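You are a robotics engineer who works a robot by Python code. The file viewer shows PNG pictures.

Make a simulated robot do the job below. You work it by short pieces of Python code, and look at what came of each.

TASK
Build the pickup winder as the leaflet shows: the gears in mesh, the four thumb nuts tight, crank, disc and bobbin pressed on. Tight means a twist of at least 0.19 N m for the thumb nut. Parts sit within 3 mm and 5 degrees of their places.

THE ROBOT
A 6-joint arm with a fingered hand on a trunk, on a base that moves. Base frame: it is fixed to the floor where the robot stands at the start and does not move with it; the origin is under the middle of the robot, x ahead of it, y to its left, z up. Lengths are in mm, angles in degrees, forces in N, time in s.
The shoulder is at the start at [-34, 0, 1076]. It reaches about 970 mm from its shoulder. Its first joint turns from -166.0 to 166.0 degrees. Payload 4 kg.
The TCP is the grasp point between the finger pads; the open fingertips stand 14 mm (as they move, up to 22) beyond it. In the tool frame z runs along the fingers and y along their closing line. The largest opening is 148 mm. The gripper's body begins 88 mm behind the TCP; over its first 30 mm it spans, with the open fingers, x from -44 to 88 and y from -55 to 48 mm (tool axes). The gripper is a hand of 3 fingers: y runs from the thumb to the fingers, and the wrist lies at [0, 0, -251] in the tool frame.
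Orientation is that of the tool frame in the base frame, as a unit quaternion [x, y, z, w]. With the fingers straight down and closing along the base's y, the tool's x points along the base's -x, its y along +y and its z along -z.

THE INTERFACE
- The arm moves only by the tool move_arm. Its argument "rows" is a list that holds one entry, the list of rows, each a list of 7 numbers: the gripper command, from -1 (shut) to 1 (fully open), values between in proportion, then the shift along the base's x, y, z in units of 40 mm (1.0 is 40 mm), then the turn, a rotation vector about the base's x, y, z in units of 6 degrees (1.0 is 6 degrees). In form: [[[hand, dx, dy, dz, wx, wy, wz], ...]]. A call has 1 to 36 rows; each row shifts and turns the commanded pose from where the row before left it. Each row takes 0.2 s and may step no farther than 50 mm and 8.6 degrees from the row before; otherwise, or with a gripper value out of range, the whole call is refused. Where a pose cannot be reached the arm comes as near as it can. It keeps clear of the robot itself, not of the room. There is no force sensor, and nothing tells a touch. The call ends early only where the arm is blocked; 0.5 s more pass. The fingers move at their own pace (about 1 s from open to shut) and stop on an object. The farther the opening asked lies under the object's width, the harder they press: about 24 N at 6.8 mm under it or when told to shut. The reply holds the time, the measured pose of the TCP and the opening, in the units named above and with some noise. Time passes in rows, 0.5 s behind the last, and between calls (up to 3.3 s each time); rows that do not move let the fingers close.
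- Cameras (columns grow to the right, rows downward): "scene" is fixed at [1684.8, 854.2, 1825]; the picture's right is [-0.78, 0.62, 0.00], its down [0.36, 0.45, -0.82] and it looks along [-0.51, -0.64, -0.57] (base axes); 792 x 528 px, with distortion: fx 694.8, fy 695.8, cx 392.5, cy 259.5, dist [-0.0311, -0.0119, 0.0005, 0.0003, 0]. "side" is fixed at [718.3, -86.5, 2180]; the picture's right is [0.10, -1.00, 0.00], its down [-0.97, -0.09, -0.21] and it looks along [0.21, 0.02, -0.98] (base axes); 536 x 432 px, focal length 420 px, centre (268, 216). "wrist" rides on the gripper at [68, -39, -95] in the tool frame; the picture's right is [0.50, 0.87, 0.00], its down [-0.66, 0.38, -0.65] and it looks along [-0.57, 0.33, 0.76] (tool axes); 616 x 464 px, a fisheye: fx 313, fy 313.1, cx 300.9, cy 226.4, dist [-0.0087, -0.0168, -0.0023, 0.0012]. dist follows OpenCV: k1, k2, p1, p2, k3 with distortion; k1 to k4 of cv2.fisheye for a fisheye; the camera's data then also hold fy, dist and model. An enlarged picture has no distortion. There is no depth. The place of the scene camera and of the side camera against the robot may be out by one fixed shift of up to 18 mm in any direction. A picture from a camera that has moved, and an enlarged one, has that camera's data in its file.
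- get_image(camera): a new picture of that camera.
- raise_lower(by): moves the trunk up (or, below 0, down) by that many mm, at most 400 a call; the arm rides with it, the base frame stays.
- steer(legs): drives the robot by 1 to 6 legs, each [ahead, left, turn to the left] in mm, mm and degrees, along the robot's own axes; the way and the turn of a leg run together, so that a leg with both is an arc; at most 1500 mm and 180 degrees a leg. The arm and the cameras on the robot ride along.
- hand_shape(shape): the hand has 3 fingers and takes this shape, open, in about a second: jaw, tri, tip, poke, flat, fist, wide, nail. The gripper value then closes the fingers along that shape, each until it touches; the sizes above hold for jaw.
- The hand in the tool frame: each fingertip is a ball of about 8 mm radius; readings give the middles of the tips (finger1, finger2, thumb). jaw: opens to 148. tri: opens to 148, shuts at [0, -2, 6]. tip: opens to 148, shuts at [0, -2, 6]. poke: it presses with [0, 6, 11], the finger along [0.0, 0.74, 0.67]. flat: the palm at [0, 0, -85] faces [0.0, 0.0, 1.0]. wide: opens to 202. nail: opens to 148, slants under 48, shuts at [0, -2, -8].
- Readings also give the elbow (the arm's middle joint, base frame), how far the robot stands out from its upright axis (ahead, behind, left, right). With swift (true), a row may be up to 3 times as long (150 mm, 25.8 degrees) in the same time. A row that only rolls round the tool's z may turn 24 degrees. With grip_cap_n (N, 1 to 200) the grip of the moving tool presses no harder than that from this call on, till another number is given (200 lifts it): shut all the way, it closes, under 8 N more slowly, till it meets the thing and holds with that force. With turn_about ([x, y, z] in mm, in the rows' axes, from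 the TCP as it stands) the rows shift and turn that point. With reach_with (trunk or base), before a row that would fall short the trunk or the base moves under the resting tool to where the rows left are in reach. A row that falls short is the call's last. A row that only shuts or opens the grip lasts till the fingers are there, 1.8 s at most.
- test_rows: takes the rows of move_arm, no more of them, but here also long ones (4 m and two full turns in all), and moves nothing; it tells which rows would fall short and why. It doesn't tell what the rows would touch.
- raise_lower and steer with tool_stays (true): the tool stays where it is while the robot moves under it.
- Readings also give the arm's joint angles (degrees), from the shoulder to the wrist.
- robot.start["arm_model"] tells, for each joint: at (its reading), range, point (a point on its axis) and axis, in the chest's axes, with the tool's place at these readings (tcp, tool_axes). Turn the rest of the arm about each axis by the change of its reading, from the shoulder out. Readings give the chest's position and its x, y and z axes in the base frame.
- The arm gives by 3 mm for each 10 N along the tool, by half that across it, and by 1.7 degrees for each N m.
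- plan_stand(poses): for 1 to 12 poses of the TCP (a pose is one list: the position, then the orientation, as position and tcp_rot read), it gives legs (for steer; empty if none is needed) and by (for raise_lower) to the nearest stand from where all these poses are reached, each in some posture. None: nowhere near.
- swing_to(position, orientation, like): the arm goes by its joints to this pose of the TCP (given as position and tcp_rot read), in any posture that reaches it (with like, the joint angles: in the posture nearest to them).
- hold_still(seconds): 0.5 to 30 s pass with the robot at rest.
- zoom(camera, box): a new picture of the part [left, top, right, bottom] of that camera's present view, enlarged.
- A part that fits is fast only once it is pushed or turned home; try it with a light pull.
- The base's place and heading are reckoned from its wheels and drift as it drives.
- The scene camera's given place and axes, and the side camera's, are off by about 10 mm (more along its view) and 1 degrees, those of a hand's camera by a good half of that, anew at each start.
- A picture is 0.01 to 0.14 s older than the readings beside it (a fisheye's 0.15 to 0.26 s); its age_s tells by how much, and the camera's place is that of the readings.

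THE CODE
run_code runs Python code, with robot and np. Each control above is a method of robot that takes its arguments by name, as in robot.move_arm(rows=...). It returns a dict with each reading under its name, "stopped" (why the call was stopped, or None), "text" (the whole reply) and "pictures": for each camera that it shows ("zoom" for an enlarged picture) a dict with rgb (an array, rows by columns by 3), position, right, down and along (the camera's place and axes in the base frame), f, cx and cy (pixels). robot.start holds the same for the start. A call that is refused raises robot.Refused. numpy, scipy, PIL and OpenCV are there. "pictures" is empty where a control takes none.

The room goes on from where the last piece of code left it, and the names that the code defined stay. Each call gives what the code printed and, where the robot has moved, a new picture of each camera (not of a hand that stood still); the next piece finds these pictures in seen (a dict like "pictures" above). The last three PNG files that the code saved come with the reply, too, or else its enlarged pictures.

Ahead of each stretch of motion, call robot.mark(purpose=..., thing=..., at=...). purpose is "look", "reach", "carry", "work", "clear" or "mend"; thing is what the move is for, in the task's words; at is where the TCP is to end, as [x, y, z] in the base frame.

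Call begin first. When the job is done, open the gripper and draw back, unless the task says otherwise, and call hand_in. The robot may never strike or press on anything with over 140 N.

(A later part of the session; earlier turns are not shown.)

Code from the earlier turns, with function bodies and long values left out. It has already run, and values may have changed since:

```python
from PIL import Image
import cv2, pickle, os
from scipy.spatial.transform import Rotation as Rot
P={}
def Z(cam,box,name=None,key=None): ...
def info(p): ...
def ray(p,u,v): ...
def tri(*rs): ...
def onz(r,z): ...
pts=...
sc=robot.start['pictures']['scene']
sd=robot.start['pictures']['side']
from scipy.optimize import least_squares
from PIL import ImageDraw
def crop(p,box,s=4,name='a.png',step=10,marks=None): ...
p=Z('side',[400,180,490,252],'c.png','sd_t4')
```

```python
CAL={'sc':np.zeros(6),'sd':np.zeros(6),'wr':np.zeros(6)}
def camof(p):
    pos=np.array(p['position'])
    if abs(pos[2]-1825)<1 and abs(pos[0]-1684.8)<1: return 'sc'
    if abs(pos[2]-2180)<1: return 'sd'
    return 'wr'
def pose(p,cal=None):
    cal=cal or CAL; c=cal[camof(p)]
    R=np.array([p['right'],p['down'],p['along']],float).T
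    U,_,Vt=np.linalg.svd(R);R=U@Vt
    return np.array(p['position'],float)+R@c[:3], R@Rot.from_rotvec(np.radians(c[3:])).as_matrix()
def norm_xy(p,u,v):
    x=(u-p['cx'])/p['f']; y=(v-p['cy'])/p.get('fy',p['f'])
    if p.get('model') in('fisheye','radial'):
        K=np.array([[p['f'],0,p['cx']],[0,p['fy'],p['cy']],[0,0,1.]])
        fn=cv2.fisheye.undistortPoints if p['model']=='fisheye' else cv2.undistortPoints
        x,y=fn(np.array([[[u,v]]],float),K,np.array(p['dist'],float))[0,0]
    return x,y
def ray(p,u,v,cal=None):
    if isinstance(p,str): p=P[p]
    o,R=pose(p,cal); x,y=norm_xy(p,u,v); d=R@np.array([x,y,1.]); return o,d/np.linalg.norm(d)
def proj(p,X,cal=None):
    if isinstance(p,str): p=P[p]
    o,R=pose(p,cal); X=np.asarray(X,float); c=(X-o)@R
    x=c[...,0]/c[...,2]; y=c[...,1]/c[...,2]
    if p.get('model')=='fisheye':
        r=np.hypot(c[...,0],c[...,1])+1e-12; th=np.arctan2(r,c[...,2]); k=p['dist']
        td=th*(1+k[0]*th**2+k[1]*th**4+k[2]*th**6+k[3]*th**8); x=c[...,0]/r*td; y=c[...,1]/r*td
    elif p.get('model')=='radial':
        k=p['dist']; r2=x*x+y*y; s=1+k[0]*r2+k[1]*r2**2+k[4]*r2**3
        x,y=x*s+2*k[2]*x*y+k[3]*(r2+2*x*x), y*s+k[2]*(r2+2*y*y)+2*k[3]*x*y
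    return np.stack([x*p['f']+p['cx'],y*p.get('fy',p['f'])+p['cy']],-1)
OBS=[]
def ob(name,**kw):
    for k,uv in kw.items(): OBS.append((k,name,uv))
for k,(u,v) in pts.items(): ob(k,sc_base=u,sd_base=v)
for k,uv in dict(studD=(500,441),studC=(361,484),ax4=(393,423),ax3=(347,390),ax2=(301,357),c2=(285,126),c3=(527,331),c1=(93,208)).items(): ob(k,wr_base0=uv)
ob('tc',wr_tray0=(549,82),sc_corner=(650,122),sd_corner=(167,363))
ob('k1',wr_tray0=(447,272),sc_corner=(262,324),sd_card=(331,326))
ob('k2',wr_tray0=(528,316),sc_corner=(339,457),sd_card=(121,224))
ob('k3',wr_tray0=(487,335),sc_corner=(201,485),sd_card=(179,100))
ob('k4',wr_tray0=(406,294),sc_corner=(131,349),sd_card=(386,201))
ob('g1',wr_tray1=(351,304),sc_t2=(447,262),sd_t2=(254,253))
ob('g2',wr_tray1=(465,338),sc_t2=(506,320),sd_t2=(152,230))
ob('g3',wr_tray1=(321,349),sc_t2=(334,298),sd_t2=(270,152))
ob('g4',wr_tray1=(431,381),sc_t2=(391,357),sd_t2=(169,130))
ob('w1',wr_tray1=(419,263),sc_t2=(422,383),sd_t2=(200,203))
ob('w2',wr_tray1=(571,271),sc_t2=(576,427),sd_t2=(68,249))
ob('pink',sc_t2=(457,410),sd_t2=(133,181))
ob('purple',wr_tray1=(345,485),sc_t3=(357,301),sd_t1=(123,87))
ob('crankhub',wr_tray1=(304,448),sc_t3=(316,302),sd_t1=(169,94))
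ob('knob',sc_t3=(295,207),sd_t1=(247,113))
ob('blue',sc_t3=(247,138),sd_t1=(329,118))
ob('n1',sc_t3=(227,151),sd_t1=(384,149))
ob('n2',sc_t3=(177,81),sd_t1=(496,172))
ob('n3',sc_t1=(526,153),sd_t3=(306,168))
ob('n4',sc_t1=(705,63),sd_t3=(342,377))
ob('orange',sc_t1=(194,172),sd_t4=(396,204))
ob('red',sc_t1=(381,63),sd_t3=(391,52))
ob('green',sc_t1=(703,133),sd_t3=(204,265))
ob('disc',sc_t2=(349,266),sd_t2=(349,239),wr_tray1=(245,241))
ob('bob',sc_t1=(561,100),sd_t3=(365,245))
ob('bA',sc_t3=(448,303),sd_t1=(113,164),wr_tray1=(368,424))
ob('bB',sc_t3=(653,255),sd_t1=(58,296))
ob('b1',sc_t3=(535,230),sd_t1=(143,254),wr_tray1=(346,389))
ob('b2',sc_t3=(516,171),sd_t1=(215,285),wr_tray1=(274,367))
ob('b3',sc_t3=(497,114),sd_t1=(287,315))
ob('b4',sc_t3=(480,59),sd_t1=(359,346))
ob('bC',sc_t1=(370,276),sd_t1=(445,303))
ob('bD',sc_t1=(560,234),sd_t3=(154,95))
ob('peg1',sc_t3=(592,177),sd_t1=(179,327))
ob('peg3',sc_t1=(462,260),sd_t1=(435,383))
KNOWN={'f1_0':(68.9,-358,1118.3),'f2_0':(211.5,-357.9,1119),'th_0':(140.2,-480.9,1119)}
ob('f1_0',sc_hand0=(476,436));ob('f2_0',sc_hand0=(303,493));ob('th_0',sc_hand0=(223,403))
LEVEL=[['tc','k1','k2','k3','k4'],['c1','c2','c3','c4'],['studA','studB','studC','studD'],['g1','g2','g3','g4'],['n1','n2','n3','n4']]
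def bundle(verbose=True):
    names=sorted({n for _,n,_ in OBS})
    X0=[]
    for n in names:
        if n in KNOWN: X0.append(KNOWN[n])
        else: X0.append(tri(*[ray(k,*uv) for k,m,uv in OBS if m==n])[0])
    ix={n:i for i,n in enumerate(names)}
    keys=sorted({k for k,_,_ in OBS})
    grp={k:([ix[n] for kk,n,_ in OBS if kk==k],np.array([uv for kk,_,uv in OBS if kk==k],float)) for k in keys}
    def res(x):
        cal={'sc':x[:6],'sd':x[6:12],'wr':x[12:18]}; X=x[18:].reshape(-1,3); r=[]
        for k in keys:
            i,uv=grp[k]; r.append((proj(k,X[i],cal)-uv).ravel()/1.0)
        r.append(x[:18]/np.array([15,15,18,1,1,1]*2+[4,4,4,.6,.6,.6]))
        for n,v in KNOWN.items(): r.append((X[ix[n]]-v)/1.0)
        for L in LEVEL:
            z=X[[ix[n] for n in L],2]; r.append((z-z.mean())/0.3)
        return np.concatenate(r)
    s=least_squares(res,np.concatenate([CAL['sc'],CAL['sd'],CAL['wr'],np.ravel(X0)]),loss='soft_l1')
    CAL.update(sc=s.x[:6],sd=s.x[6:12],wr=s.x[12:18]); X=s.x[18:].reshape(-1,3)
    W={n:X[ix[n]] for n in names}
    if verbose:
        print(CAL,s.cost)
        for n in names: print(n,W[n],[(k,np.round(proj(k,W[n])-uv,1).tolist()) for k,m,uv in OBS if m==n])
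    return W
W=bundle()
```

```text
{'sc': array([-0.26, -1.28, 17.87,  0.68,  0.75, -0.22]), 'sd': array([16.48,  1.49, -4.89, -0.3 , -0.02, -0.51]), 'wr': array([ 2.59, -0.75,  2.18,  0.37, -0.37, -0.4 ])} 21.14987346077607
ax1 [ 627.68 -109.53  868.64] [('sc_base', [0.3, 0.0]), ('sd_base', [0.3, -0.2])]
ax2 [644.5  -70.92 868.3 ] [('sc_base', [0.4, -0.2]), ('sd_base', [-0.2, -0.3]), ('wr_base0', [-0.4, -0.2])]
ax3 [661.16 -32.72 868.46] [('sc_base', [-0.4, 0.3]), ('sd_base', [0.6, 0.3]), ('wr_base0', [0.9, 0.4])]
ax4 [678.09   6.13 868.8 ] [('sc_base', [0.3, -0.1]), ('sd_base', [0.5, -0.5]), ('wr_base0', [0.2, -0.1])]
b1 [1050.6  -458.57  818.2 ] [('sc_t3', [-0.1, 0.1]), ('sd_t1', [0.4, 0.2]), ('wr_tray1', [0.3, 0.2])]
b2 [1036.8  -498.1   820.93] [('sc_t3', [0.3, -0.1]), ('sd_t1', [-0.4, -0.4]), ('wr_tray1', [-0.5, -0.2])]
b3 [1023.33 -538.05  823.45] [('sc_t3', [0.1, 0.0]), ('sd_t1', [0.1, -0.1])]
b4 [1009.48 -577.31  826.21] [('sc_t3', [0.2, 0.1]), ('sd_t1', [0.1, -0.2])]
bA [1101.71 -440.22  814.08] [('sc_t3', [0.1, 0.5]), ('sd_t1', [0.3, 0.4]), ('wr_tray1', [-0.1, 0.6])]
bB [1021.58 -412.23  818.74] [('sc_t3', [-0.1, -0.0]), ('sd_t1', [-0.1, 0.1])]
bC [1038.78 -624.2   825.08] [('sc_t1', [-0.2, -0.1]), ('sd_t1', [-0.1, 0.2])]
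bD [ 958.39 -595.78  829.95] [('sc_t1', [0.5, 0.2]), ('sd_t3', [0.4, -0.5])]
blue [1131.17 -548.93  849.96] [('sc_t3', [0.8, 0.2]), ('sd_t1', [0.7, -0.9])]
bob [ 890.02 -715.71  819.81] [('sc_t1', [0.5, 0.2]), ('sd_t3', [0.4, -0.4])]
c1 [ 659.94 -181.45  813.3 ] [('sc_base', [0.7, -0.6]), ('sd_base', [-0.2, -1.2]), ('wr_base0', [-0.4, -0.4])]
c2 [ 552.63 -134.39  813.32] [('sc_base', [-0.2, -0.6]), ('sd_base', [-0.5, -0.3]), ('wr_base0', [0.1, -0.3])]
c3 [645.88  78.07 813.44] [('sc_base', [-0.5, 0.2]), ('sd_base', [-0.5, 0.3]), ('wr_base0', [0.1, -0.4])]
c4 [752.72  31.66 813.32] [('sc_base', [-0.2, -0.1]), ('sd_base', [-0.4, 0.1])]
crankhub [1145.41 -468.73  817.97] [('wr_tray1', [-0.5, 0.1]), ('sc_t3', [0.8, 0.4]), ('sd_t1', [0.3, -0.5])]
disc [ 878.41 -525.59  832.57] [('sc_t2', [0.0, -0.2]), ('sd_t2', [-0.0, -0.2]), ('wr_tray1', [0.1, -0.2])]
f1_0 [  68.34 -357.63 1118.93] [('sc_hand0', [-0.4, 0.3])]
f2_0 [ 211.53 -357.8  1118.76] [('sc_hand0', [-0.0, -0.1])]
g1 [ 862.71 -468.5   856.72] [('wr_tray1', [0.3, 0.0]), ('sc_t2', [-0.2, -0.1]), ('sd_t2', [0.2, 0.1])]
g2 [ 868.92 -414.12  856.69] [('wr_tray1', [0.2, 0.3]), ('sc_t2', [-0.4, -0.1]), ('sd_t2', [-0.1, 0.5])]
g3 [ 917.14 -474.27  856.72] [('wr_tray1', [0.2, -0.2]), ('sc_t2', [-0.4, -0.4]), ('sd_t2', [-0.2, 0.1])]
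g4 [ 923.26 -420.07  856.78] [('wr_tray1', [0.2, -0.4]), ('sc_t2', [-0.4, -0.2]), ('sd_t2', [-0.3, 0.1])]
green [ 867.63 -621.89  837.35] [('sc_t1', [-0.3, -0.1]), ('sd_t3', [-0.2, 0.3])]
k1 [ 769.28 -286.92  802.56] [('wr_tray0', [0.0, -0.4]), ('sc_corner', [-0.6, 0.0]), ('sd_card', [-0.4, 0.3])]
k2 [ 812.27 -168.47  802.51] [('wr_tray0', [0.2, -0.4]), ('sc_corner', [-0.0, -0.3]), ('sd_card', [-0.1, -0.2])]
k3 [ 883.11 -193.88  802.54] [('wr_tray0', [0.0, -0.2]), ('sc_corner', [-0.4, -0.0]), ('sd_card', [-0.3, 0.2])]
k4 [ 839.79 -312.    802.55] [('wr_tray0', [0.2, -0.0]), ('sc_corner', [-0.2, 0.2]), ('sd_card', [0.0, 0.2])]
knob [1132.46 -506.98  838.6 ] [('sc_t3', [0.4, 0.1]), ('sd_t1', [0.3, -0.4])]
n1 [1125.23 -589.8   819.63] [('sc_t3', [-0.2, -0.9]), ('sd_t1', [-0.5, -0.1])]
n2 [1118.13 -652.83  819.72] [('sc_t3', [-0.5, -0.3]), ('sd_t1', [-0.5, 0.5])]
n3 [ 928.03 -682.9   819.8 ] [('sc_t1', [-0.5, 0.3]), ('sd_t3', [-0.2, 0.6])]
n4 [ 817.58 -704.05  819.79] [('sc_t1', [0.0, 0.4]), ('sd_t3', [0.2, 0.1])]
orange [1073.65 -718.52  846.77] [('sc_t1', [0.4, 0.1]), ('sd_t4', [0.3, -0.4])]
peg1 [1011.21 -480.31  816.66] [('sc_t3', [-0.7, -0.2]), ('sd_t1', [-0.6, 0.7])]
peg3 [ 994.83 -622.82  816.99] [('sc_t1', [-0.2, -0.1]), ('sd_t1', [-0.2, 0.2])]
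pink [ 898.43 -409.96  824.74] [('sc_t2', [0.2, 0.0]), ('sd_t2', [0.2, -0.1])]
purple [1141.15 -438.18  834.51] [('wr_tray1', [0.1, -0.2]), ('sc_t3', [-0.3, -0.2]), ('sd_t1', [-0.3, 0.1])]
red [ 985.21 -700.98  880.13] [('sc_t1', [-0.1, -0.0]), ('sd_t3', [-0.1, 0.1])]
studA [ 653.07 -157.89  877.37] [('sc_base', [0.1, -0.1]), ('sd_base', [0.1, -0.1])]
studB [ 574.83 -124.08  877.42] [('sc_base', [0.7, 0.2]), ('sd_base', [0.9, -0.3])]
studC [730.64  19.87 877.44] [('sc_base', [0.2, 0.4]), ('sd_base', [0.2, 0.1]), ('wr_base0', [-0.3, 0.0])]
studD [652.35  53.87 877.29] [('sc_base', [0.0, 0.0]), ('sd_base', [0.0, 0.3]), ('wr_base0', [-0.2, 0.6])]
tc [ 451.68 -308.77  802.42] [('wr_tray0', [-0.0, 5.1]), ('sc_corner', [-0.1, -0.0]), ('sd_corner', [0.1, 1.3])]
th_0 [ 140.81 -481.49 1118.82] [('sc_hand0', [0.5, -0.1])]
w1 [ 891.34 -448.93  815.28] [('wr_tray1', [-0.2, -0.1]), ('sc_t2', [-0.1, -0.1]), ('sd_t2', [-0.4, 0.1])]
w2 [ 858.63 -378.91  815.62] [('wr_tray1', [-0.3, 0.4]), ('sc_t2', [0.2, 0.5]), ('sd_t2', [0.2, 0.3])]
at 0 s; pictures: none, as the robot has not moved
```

```python
print('basket rim',tri(ray('sd_corner',263,211),ray('wr_corner',259,256)), 'bottom',tri(ray('sd_corner',226,190),ray('wr_corner',292,205)))
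for uv in [(367,211),(263,107),(272,314)]: print(onz(ray('sd_corner',*uv),290))
for n,uv in dict(tedge=(0,326),cartA=(343,313),cartB=(464,339),cartC=(480,199),tfar=(366,176)).items(): print(n,onz(ray('sd0',*uv),802.5))
print('leg',onz(ray('wr_corner',465,213),0),onz(ray('wr_corner',490,230),0),'cartleg',onz(ray('wr_corner',130,180),0))
def qdown(yaw): # tool x axis heading = 180+yaw
    return (Rot.from_euler('z',yaw,degrees=True)*Rot.from_quat([0,1,0,0])).as_quat().tolist()
def PS(ps,yaw=0):
    try:
        r=robot.plan_stand(poses=[list(map(float,p))+qdown(yaw) for p in ps]); print(r['text'])
    except Exception as e: print('E',e)
PS([(1141,-438,835),(1118,-653,825),(1074,-718,850),(652,54,900),(730,20,900),(575,-124,830)])
PS([(1141,-438,835),(1118,-653,825),(1074,-718,850)])
PS([(1141,-438,835)])
PS([(900,-410,835),(730,20,900)])
PS([(652,54,900),(730,20,900),(575,-124,830)])
r=robot.test_rows(rows=[[[1,(730-140)/40,(20+399)/40,(900-1124)/40,0,0,0]]]);print(r['text'])
r=robot.test_rows(rows=[[[1,(800-140)/40,(20+399)/40,(900-1124)/40,0,0,0]]]);print(r['text'])
r=robot.test_rows(rows=[[[1,(900-140)/40,(0+399)/40,(830-1124)/40,0,0,0]]]);print(r['text'])
r=robot.test_rows(rows=[[[1,(1000-140)/40,(0+399)/40,(830-1124)/40,0,0,0]]]);print(r['text'])
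p=Z('scene',[560,0,792,300],'a.png')
p=Z('wrist',[350,0,616,240],'b.png')
```

```text
basket rim (array([ 551.7 , -502.75,  276.65]), [5.634185587744868, 5.634185587745011]) bottom (array([ 558.94, -495.76,   74.28]), [12.164288145357414, 12.164288145357508])
[ 565.96 -628.63  290.  ]
[ 682.59 -486.08  290.  ]
[ 427.2  -513.79  290.  ]
tedge [562.06 736.01 802.5 ]
cartA [ 717.04 -347.22  802.5 ]
cartB [ 677.17 -734.1   802.5 ]
cartC [1142.32 -783.96  802.5 ]
tfar [1182.84 -394.41  802.5 ]
leg [ 474.38 -281.87    0.  ] [ 477.83 -236.67    0.  ] cartleg [ 680.04 -731.98    0.  ]
legs: None
by: None
legs: None
by: None
legs: None
by: None
legs: None
by: None
legs: [[225.0, 0.0, 0.0]]
by: 0.0
would fall short: row 1 (row 1: the arm is stretched; short by 60.0 mm and 0.0 degrees; no clear posture reaches the last pose from here; it does with the base 100.0 mm ahead and 0.0 to the left; it does with the tool turned by [0.0, -30.0, 0.0] degrees about the base axes; with reach_with the robot looks for a place from which the rows are in reach)
fingertips at the last pose, as now bent (base frame): [[660.0, 61.0, 894.0], [802.0, 61.0, 894.0], [731.0, -62.0, 894.0]]
would fall short: row 1 (row 1: the arm is stretched; short by 150.0 mm and 0.0 degrees; no clear posture reaches the last pose from here; it does with the base 200.0 mm ahead and 0.0 to the left; with reach_with the robot looks for a place from which the rows are in reach)
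fingertips at the last pose, as now bent (base frame): [[730.0, 61.0, 894.0], [872.0, 61.0, 894.0], [801.0, -62.0, 894.0]]
would fall short: row 1 (row 1: the arm is stretched; short by 269.0 mm and 0.0 degrees; no clear posture reaches the last pose from here; it does with the base 300.0 mm ahead and 0.0 to the left; with reach_with the robot looks for a place from which the rows are in reach)
fingertips at the last pose, as now bent (base frame): [[830.0, 41.0, 824.0], [972.0, 41.0, 824.0], [901.0, -82.0, 824.0]]
would fall short: row 1 (row 1: the arm is stretched; short by 390.0 mm and 0.0 degrees; no clear posture reaches the last pose from here; it does with the base 450.0 mm ahead and 0.0 to the left; with reach_with the robot looks for a place from which the rows are in reach)
fingertips at the last pose, as now bent (base frame): [[930.0, 41.0, 824.0], [1072.0, 41.0, 824.0], [1001.0, -82.0, 824.0]]
at 0 s; pictures: scene, wrist, side, a.png, b.png
```

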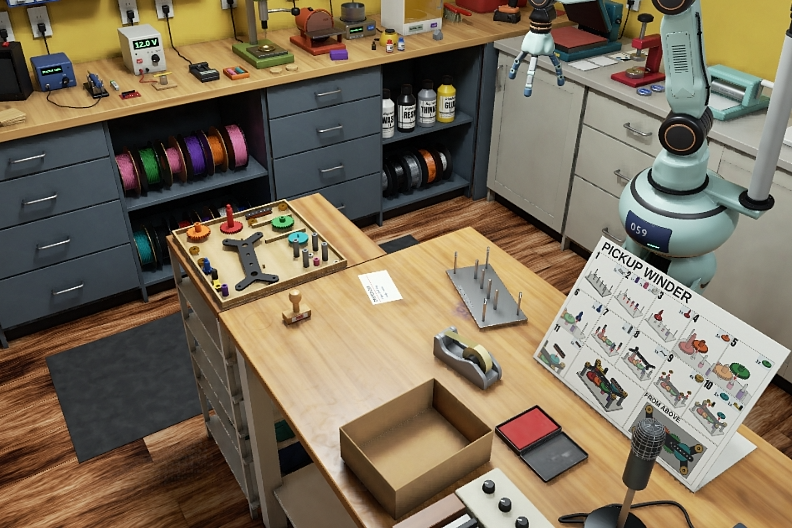

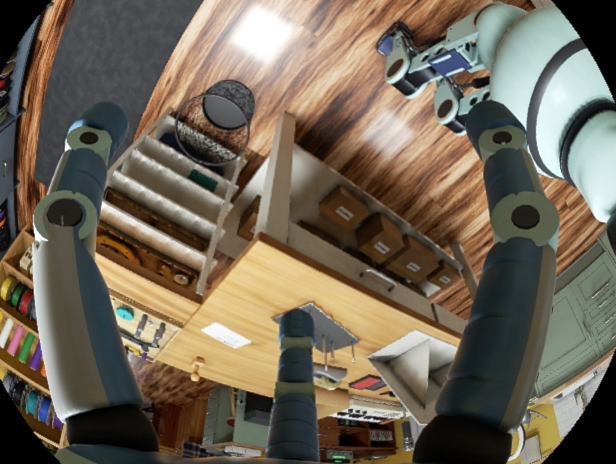

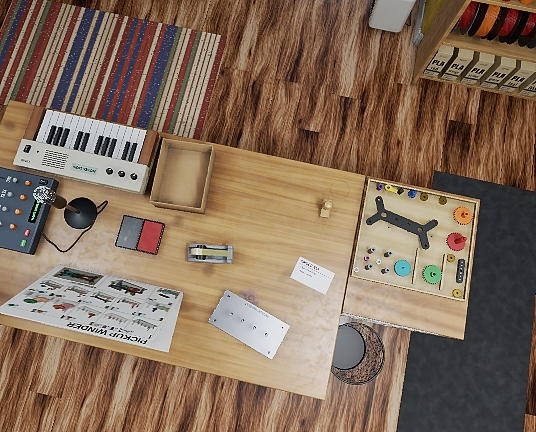

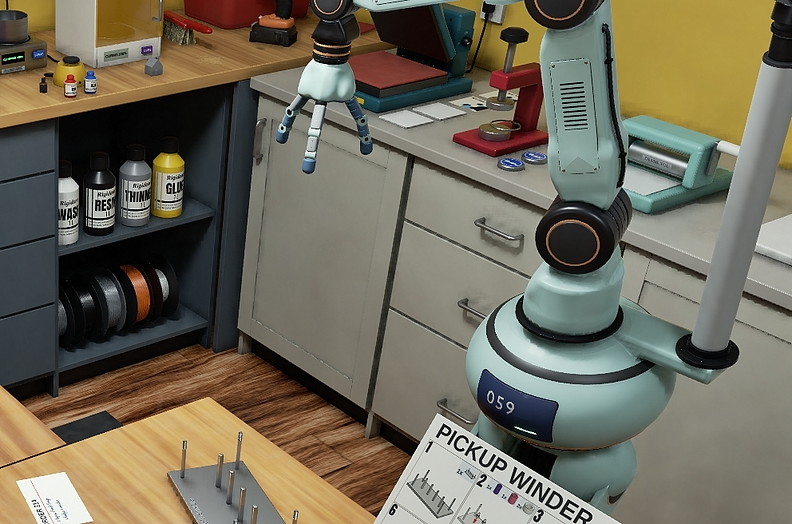

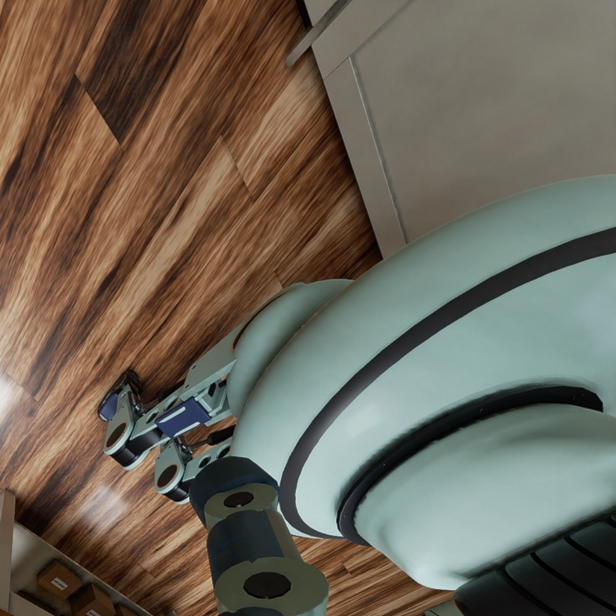

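```python
import time
p=Z('wrist',[360,0,520,160],'a.png','wr_legs')
p=Z('scene',[590,130,792,330],'b.png','sc_body')
for uv in [(536,432),(536,300),(536,150),(536,0),(415,80),(536,100),(268,432),(433,172),(400,432)]: print(uv,onz(ray('sd0',*uv),0))
for uv in [(380,226),(490,198),(140,303),(0,355),(560,250),(270,262)]: print('sc',uv,onz(ray('sc0',*uv),0))
for uv in [(268,88),(0,137),(492,45)]: print('sc top',uv,onz(ray('sc0',*uv),900))
```

```text
(536, 432) [  258.58 -1448.26     0.  ]
(536, 300) [  884.9  -1464.48     0.  ]
(536, 150) [ 1701.08 -1485.62     0.  ]
(536, 0) [ 2655.48 -1510.34     0.  ]
(415, 80) [2053.94 -809.13    0.  ]
(536, 100) [ 2002.21 -1493.42     0.  ]
(268, 432) [ 124.   -169.32    0.  ]
(433, 172) [1514.28 -924.72    0.  ]
(400, 432) [ 190.25 -798.95    0.  ]
sc (380, 226) [ -163.52 -1499.49     0.  ]
sc (490, 198) [ -808.08 -1362.73     0.  ]
sc (140, 303) [ 1028.47 -1635.61     0.  ]
sc (0, 355) [ 1588.69 -1656.03    -0.  ]
sc (560, 250) [-706.82 -797.15    0.  ]
sc (270, 262) [  433.96 -1561.92     0.  ]
sc top (268, 88) [  470.84 -1362.05   900.  ]
sc top (0, 137) [ 1365.19 -1514.18   900.  ]
sc top (492, 45) [ -572.   -1229.78   900.  ]
at 0 s; pictures: a.png, b.png
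```

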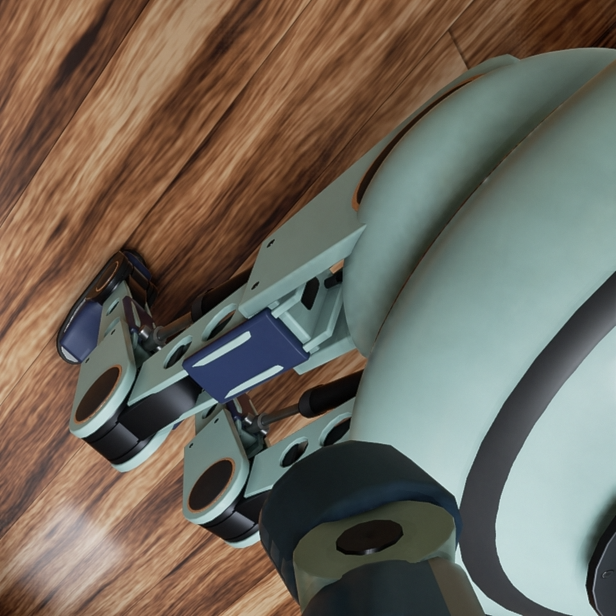

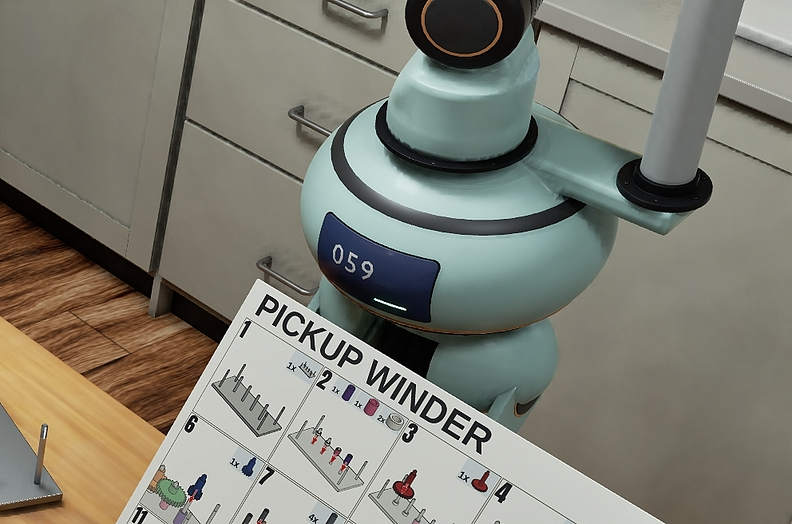

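```python
print('toe',onz(ray('wr_legs',66,358),15),onz(ray('wr_legs',57,340),15),'heel',onz(ray('wr_legs',128,250),10))
def ony(r,y): o,d=r; return o+d*(y-o[1])/d[1]
for y in(-170,-150,-130): print('Rknee',y,ony(ray('wr_legs',98,395),y),ony(ray('wr_legs',75,433),y))
for y in(40,60,80): print('Lknee',y,ony(ray('wr_legs',211,484),y),ony(ray('wr_legs',188,520),y))
for n,uv in dict(shoulder=(457,30),ring=(457,122),bodyL=(302,205),bodyR=(617,215),disp=(378,272),mast=(664,185)).items():
    o,d=ray('sc_body',*uv); 
    print(n,[ (np.round(onz((o,d),z))).tolist() for z in (800,850,900,950,1076)])
am=robot.start['arm_model']
def fk(q,chest_p,chest_ax):
    T=np.eye(4)
    for i in range(7):
        ax=np.array(am['axis'][i]); 
        if np.linalg.norm(ax)<.5: continue
        R=Rot.from_rotvec(ax/np.linalg.norm(ax)*np.radians(q[i]-am['at'][i])).as_matrix(); pt=np.array(am['point'][i])
        M=np.eye(4);M[:3,:3]=R;M[:3,3]=pt-R@pt;T=T@M
    E=np.eye(4);E[:3,:3]=np.array(am['tool_axes']).T;E[:3,3]=am['tcp']
    C=np.eye(4);C[:3,:3]=np.array(chest_ax).T;C[:3,3]=chest_p
    return C@T@E
s=robot.start
print(fk(s['joint angles'],s['chest position'],s['chest axes']))
for X in [(560,0,830),(600,0,830),(640,0,830),(660,0,830),(680,0,830),(640,0,950),(660,0,950),(400,-500,830),(420,-520,830),(400,500,830),(250,600,830),(100,640,830)]:
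    r=robot.test_rows(rows=[[[1,(X[0]-140)/40,(X[1]+399)/40,(X[2]-1124)/40,0,0,0]]]);print(X,r['text'].split('\n')[0][:230])
print(r.keys())
```

```text
toe [ 72.47 -99.35  15.  ] [  60.51 -128.67   15.  ] heel [ -82.16 -109.43   10.  ]
Rknee -170 [  81.27 -170.    456.1 ] [ 121.9  -170.    466.78]
Rknee -150 [  81.98 -150.    398.8 ] [ 125.67 -150.    410.29]
Rknee -130 [  82.69 -130.    341.5 ] [ 129.44 -130.    353.79]
Lknee 40 [ 85.31  40.   403.94] [130.58  40.   420.81]
Lknee 60 [ 85.87  60.   369.75] [133.05  60.   387.33]
Lknee 80 [ 86.44  80.   335.56] [135.52  80.   353.85]
shoulder [[-548.0, -275.0, 800.0], [-438.0, -220.0, 850.0], [-329.0, -165.0, 900.0], [-220.0, -110.0, 950.0], [56.0, 29.0, 1076.0]]
ring [[-302.0, -121.0, 800.0], [-205.0, -74.0, 850.0], [-108.0, -26.0, 900.0], [-10.0, 21.0, 950.0], [235.0, 141.0, 1076.0]]
bodyL [[24.0, -114.0, 800.0], [105.0, -67.0, 850.0], [186.0, -20.0, 900.0], [268.0, 27.0, 950.0], [473.0, 145.0, 1076.0]]
bodyR [[-241.0, 120.0, 800.0], [-146.0, 156.0, 850.0], [-52.0, 191.0, 900.0], [42.0, 227.0, 950.0], [280.0, 316.0, 1076.0]]
disp [[81.0, 24.0, 800.0], [159.0, 64.0, 850.0], [238.0, 104.0, 900.0], [316.0, 145.0, 950.0], [514.0, 246.0, 1076.0]]
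mast [[-351.0, 118.0, 800.0], [-251.0, 154.0, 850.0], [-152.0, 190.0, 900.0], [-52.0, 225.0, 950.0], [199.0, 315.0, 1076.0]]
[[  -1.     -0.      0.    141.98]
 [  -0.      1.     -0.   -399.44]
 [  -0.     -0.     -1.   1124.74]
 [   0.      0.      0.      1.  ]]
(560, 0, 830) every row is in reach
(600, 0, 830) every row is in reach
(640, 0, 830) every row is in reach
(660, 0, 830) every row is in reach
(680, 0, 830) every row is in reach
(640, 0, 950) every row is in reach
(660, 0, 950) every row is in reach
(400, -500, 830) every row is in reach
(420, -520, 830) every row is in reach
(400, 500, 830) would fall short: row 1 (row 1: the arm would meet the robot's body; short by 769.0 mm and 0.0 degrees; another posture of the arm reaches the last pose; with reach_with the robot looks for a place from which the rows are in reach
(250, 600, 830) would fall short: row 1 (row 1: the arm would meet the robot's body; short by 872.0 mm and 0.0 degrees; another posture of the arm reaches the last pose; with reach_with the robot looks for a place from which the rows are in reach
(100, 640, 830) would fall short: row 1 (row 1: the arm would meet the robot's body; short by 921.0 mm and 0.0 degrees; another posture of the arm reaches the last pose; with reach_with the robot looks for a place from which the rows are in reach
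dict_keys(['stopped', 'text', 'would fall short', 'fingertips at the last pose, as now bent (base frame)', 'pictures'])
at 0 s; pictures: scene, wrist, side
```

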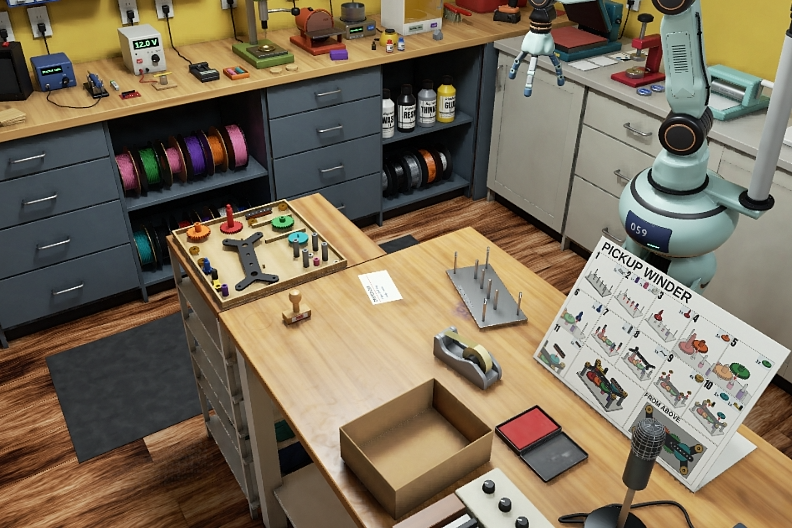

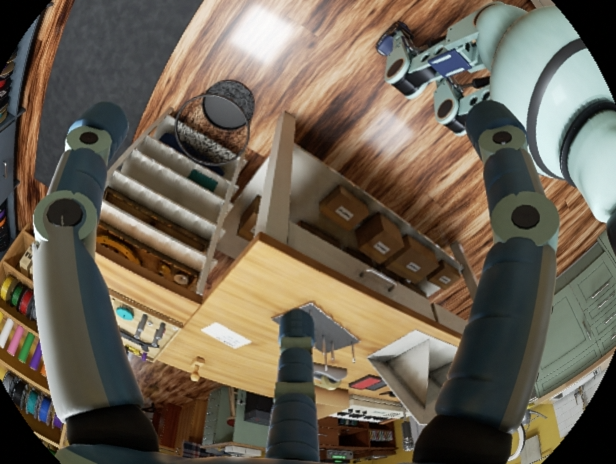

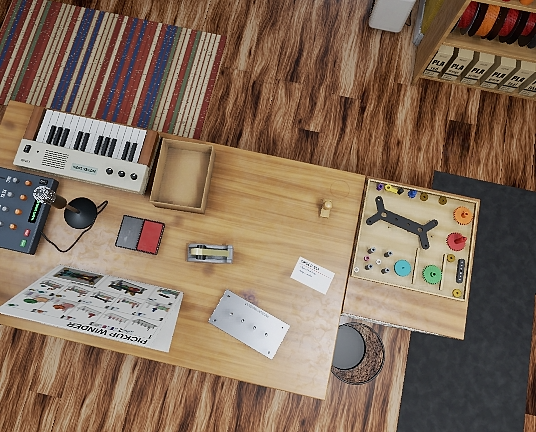

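```python
for X in [(700,0,830),(800,0,830),(900,0,830),(950,0,830),(1000,0,830),(1100,0,830),(859,-379,825),(923,-420,840),(818,-704,825),(890,-716,825),(985,-701,860),(0,-1000,830),(0,-1200,830),(0,-1400,830)]:
    print(X,end=' '); r=robot.plan_stand(poses=[list(map(float,X))+qdown(0)]); print(r['legs'],r['by'])
p=Z('side',[345,250,385,282],'a.png')
p=Z('side',[365,174,425,222],'b.png')
p=Z('scene',[190,262,250,302],'c.png')
```

```text
(700, 0, 830) [[150.0, 0.0, 0.0]] 0.0
(800, 0, 830) [[300.0, 0.0, 0.0]] 0.0
(900, 0, 830) [[375.0, 75.0, 0.0]] 0.0
(950, 0, 830) [[375.0, 75.0, 0.0]] 0.0
(1000, 0, 830) [[375.0, 75.0, 0.0]] 0.0
(1100, 0, 830) None None
(859, -379, 825) [[375.0, 75.0, 0.0], [0.0, 0.0, 15.0]] 0.0
(923, -420, 840) None None
(818, -704, 825) [[225.0, -750.0, 0.0], [0.0, 0.0, -90.0]] 0.0
(890, -716, 825) [[225.0, -750.0, 0.0], [0.0, 0.0, -90.0]] 0.0
(985, -701, 860) None None
(0, -1000, 830) [[0.0, -450.0, 0.0]] 0.0
(0, -1200, 830) [[-150.0, -675.0, 0.0]] 0.0
(0, -1400, 830) [[-225.0, -900.0, 0.0]] 0.0
at 0 s; pictures: scene, wrist, side, a.png, b.png, c.png
```

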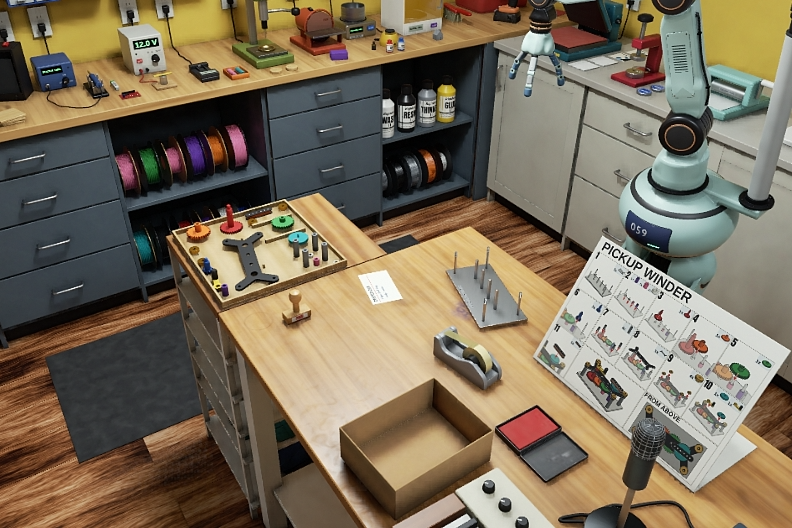

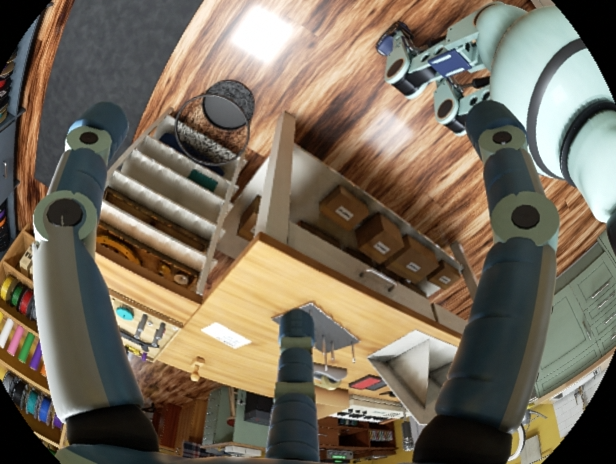

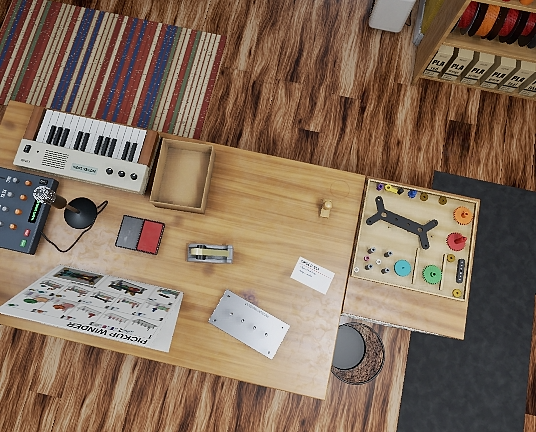

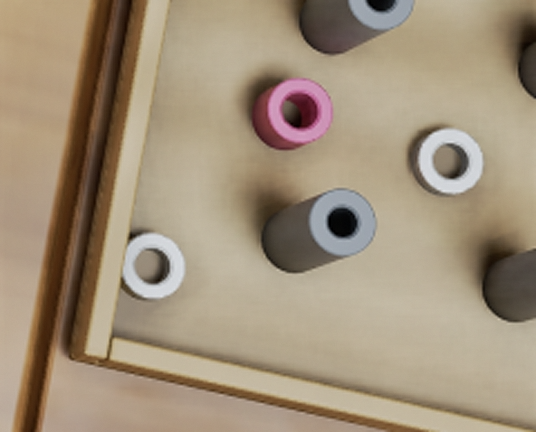

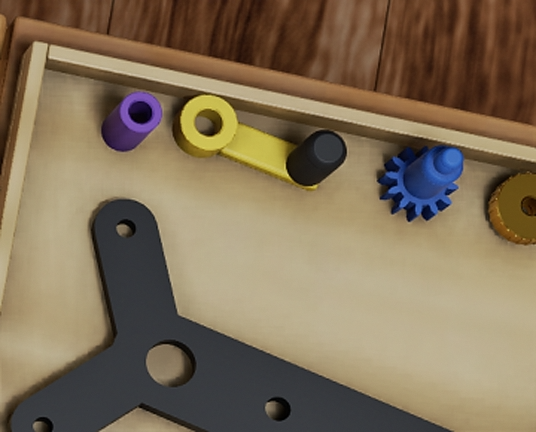

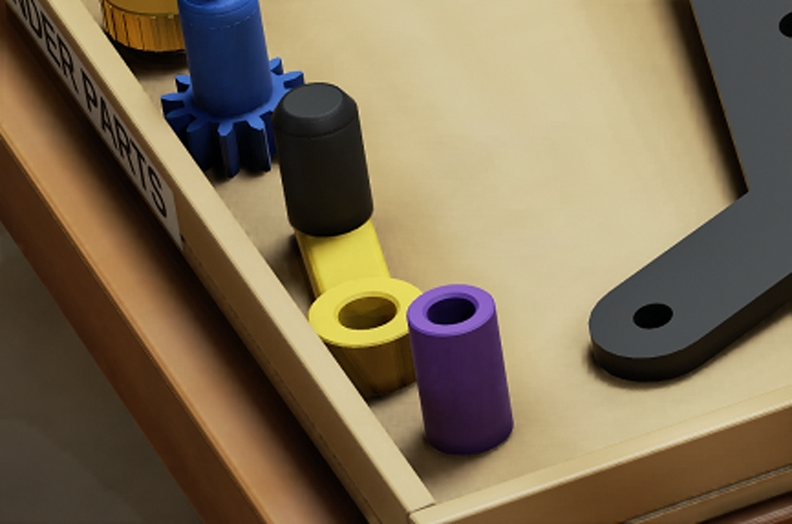

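```python
crop(P['sc_t2'],(520,370,680,480),5,'a.png')
crop(P['sd_t2'],(10,200,130,310),6,'b.png')
crop(P['wr_tray1'],(500,200,616,320),6,'c.png')
```

```text
at 0 s; pictures: a.png, b.png, c.png
```

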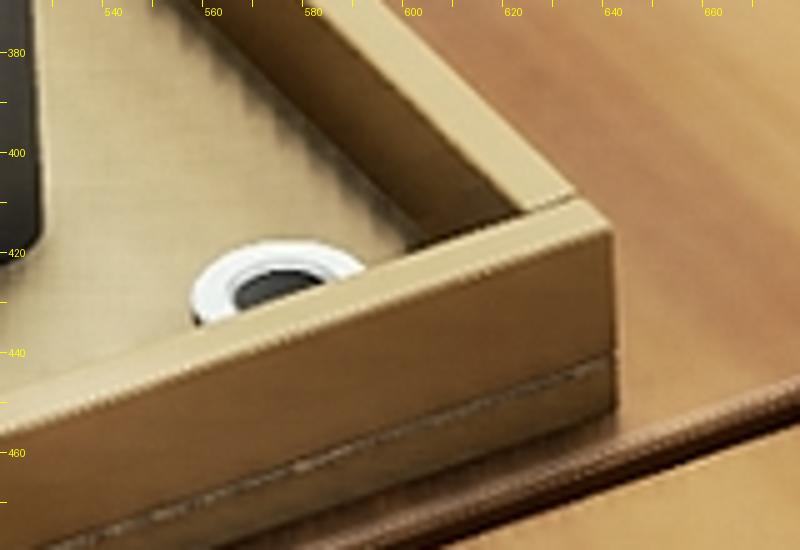

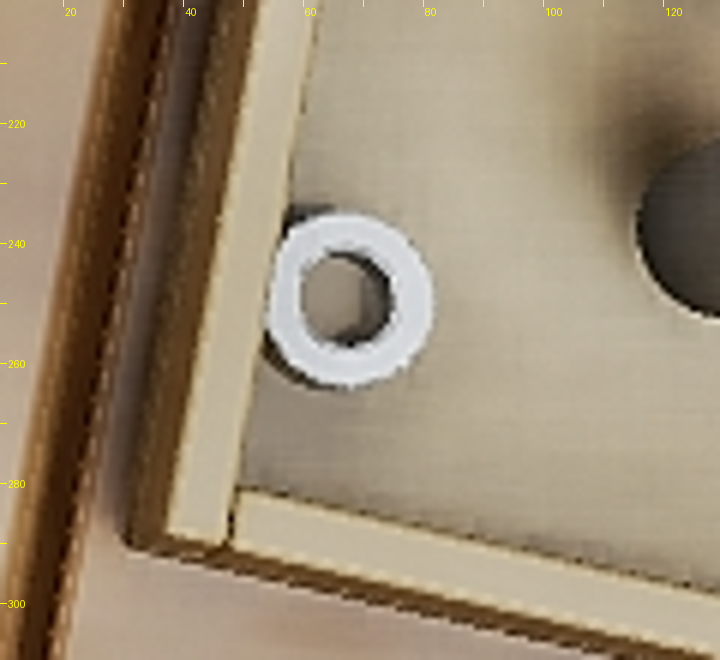

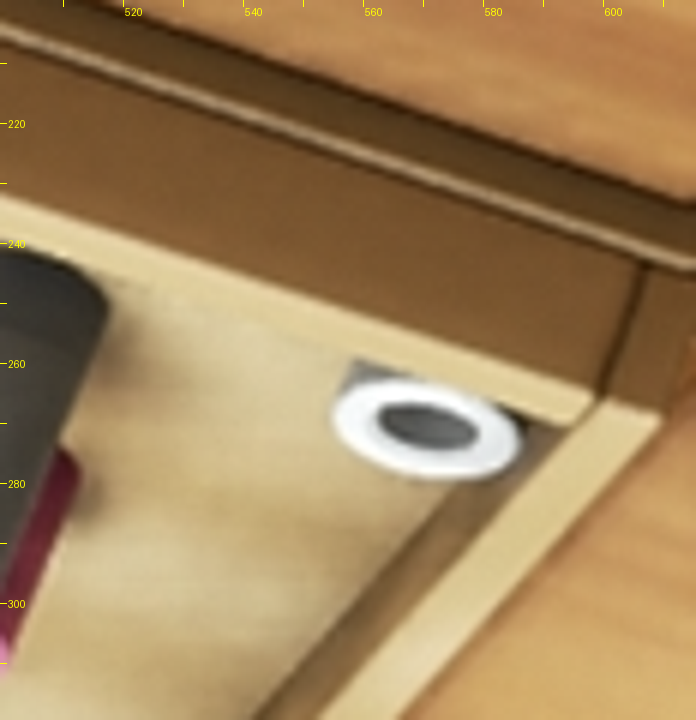

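```python
T={}
T['oNL']=tri(ray('sc_t2',642,415.5),ray('sd_t2',37,289),ray('wr_tray1',609.5,269))
T['iNL']=tri(ray('sc_t2',624.5,412),ray('sd_t2',49,281),ray('wr_tray1',593,270))
T['oFL']=tri(ray('sc_t3',338,401),ray('sd_t1',51,41))
T['oFR']=tri(ray('sc_t1',44,214),ray('sd_t4',467,131))
T['oNR']=tri(ray('sc_t1',716,27),ray('sd_t3',394,428))
for k,v in T.items(): print(k,v)
c=T['oNL'][0]
for uv in[(642.5,440),(643,452)]:
    o,d=ray('sc_t2',*uv); t=np.dot(c[:2]-o[:2],d[:2])/np.dot(d[:2],d[:2]); print('edge z',o+t*d)
for n,a_,b_ in [('div1 far',('sc_t1',600,265),('sd_t3',112,109)),('div2 far',('sc_t1',522,177),('sd_t3',271,145)),('div1 near',('sc_t2',391,229),('sd_t3',81,322)),('div2 near',('sc_t2',306,143),('sd_t3',245,359))]:
    print(n,tri(ray(*a_),ray(*b_)))
def ortho(keys,z,x0,x1,y0,y1,s=2):
    # picture: up = +x, left = +y
    xs=np.arange(x1,x0,-1/s);ys=np.arange(y1,y0,-1/s)
    G=np.stack([*np.meshgrid(xs,ys,indexing='ij'),np.full((len(xs),len(ys)),z)],-1)
    out=np.zeros(G.shape,np.uint8)
    for k in keys:
        p=P[k] if isinstance(k,str) else k; uv=proj(p,G).astype(np.float32); h,w=p['rgb'].shape[:2]
        m=(uv[...,0]>=0)&(uv[...,0]<w-1)&(uv[...,1]>=0)&(uv[...,1]<h-1)
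        im=cv2.remap(p['rgb'],uv[...,0],uv[...,1],cv2.INTER_CUBIC); out[m]=im[m]
    return out
im=Image.fromarray(ortho(['sd0','sd_t1','sd_t2','sd_t3','sd_t4'],816,780,1180,-780,-340,2.2)); d=ImageDraw.Draw(im)
for x in range(800,1180,50): d.text((0,(1180-x)*2.2-5),'-'+str(x),fill=(255,255,0))
for y in range(-750,-340,50): d.text(((-340-y)*2.2,0),'|'+str(y),fill=(255,255,0))
im.save('a.png')
```

```text
oNL (array([ 835.25, -362.76,  820.86]), [0.190142914476789, 0.4460051665390442, 0.392535731675761])
iNL (array([ 840.04, -369.32,  821.09]), [0.13114958608079624, 0.7685325501140983, 0.8856784585778475])
oFL (array([1169.66, -400.7 ,  819.83]), [1.188560914292909, 1.1885609142928049])
oFR (array([1126.98, -770.13,  819.75]), [0.020043018083497247, 0.020043018083397864])
oNR (array([ 793.78, -732.37,  819.22]), [0.1937228844154808, 0.19372288441543214])
edge z [ 835.45 -362.9   807.96]
edge z [ 835.41 -362.87  801.68]
div1 far (array([ 949.98, -576.78,  819.68]), [0.3173655249727963, 0.3173655249728982])
div2 far (array([ 939.6 , -664.27,  819.82]), [0.7496475598935097, 0.7496475598934046])
div1 near (array([ 832.28, -564.73,  815.52]), [0.27787444661663513, 0.2778744466166801])
div2 near (array([ 822.06, -653.32,  816.58]), [0.14565373675237311, 0.14565373675256896])
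at 0 s; pictures: a.png
```

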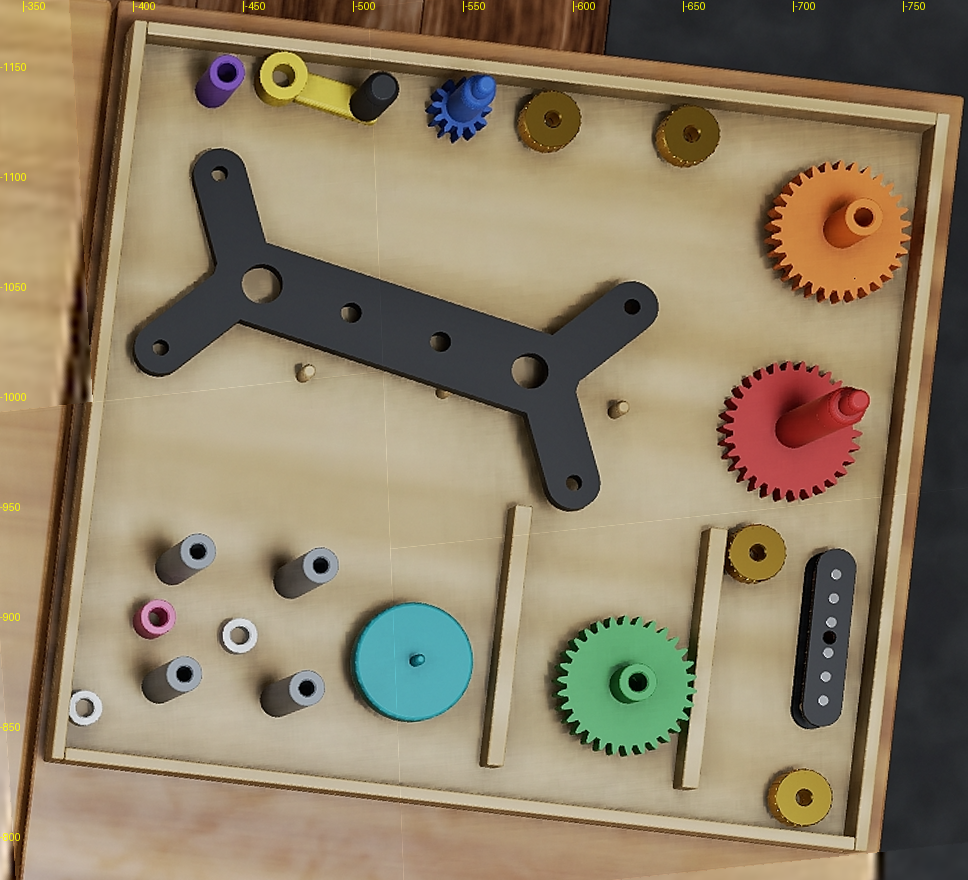

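```python
from scipy.spatial.transform import Slerp
S={'r':robot.start,'p':np.array(robot.start['position'],float),'R':Rot.from_quat([0,1,0,0]),'w':148.}
WO={'t':np.zeros(3),'R':Rot.identity()}   # world = R*odom + t
def w2o(X): return WO['R'].inv().apply(np.asarray(X,float)-WO['t'])
def o2w(X): return WO['R'].apply(np.asarray(X,float))+WO['t']
def Rdown(yaw): return Rot.from_euler('z',yaw,degrees=True)*Rot.from_quat([0,1,0,0])
def yaw_of(R): return np.degrees(np.arctan2(*(-R.apply([1,0,0]))[[1,0]]))
def gval(w): return float(np.clip(w/74.-1,-1,1))
def show(r):
    R=Rot.from_quat(r['tcp_rot'])
    print('t',r['time_s'],'pos',r['position'],'cmd',S['p'],'rot err',np.degrees((R*S['R'].inv()).as_rotvec()),'yaw %.2f'%yaw_of(R),'w',r['width'],'stopped',r['stopped'])
    print('  tips',r['fingertips'],'q',r['joint angles'],'base',r['robot x, y, heading'])
def seg(p0,R0,w0,p1,R1,w1,v=45,vr=8,ease=(1,1),n=None):
    d=p1-p0; rv=(R1*R0.inv()).as_rotvec(); L=np.linalg.norm(d); A=np.degrees(np.linalg.norm(rv))
    m=max(L/v,A/vr,1e-6)
    N=n or max(1,int(np.ceil(m+(0.6*sum(ease) if m>1 else 0))))
    wt=np.ones(N)
    if N>2:
        if ease[0]: wt[0]=0.45
        if ease[1]: wt[-1]=0.45
    wt/=wt.sum(); cs=np.cumsum(wt)
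    return [[gval(w0+(w1-w0)*c)]+(d*k/40).tolist()+(np.degrees(rv)*k/6).tolist() for k,c in zip(wt,cs)]
def send(rows,quiet=False,**kw):
    for i in range(0,len(rows),36):
        r=robot.move_arm(rows=[rows[i:i+36]],**kw); S['r']=r
        for row in rows[i:i+36]:
            S['p']=S['p']+40*np.array(row[1:4]); S['R']=Rot.from_rotvec(np.radians(6*np.array(row[4:7])))*S['R']; S['w']=(row[0]+1)*74
        if r['stopped']: print(r['text']); break
    if not quiet: show(r)
    return r
def go(*wps,**kw):
    # waypoints in world coordinates: dict(p=,yaw= or R=,w=,v=,n=)
    rows=[];p,R,w=S['p'],S['R'],S['w']
    for i,a in enumerate(wps):
        p1=w2o(a['p']) if 'p' in a else p+WO['R'].inv().apply(a.get('d',[0,0,0]))
        R1=WO['R'].inv()*(a['R'] if 'R' in a else Rdown(a['yaw'])) if ('R' in a or 'yaw' in a) else R
        w1=a.get('w',w)
        rows+=seg(p,R,w,p1,R1,w1,a.get('v',45),a.get('vr',8),(i==0,i==len(wps)-1),a.get('n')); p,R,w=p1,R1,w1
    return send(rows,**kw)
robot.mark(purpose='reach',thing='pink spacer',at=[898,-410,825])
r=go(dict(p=[638,-22,945],yaw=-5,w=26))
print(r['text'])
```

```text
t 3.7 pos [638.7, -22.1, 943.9] cmd [638. -22. 945.] rot err [ 0.11 -0.    0.19] yaw -4.81 w 29.5 stopped None
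  tips [[18.9, 11.1, 5.0], [-18.5, 10.3, 5.8], [-0.1, -21.7, 5.7]] q [1.9, 46.3, 0.0, 50.4, 0.5, 73.8, -87.2] base [0.1, 1.4, -0.2]
time_s: 3.7
position: [638.7, -22.1, 943.9]
tcp_rot: [0.042, 0.999, 0.001, 0.0]
width: 29.5
shape: jaw
fingertips: [[18.9, 11.1, 5.0], [-18.5, 10.3, 5.8], [-0.1, -21.7, 5.7]]
joint angles: [1.9, 46.3, 0.0, 50.4, 0.5, 73.8, -87.2]
elbow: [296.3, -7.4, 1255.8]
joints allow a turn about the tool's z of: [260.0, -80.0]
trunk travel left (down, up): [-228.0, 88.0]
robot x, y, heading: [0.1, 1.4, -0.2]
stands out: [700.0, 301.0, 358.0, 260.0]
chest position: [-63.6, -0.7, 1081.2]
chest axes: [[0.986, 0.0, -0.1669], [0.0, 1.0, 0.0], [0.1669, 0.0, 0.986]]
at 4 s; pictures: scene, wrist, side
```

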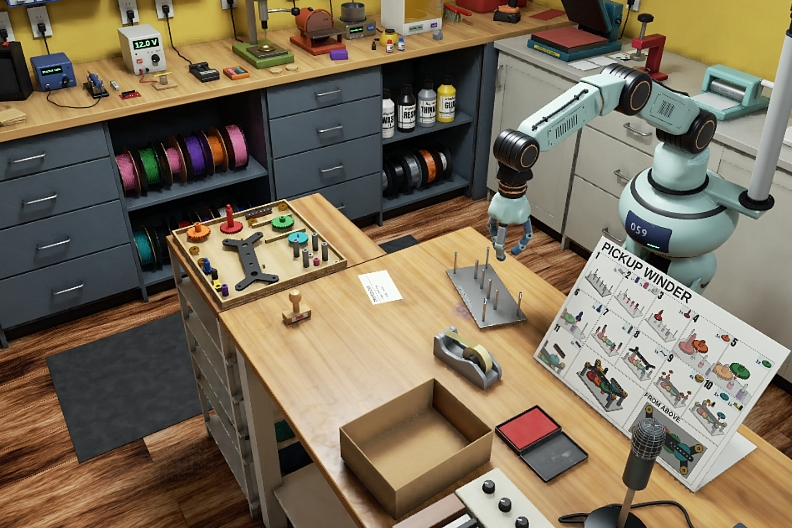

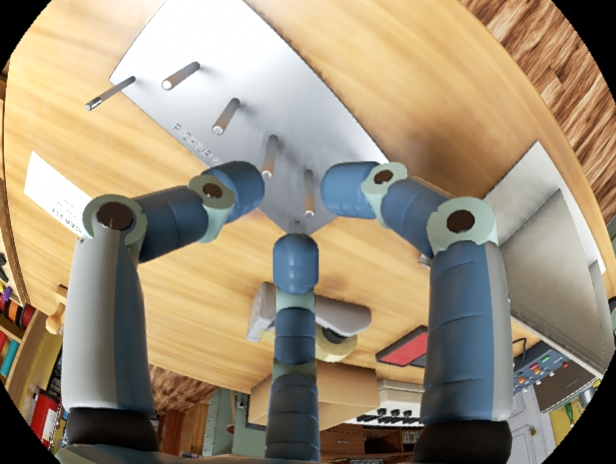

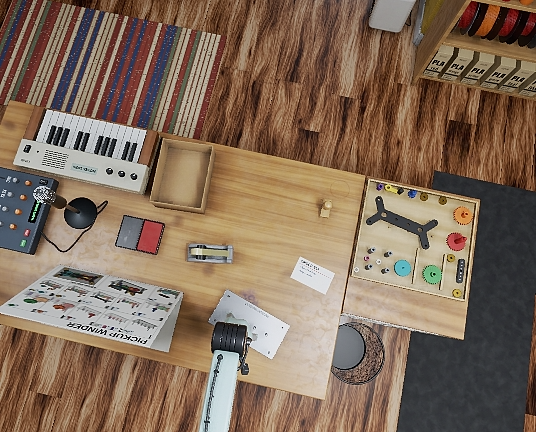

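```python
P['wr1']=seen['wrist']
p=Z('scene',[455,185,587,273],'a.png','sc_hand1')
p=Z('wrist',[190,120,410,320],'b.png','wr1_f')
p=Z('wrist',[70,10,290,200],'c.png','wr1_a')
```

```text
at 4 s; pictures: a.png, b.png, c.png
```

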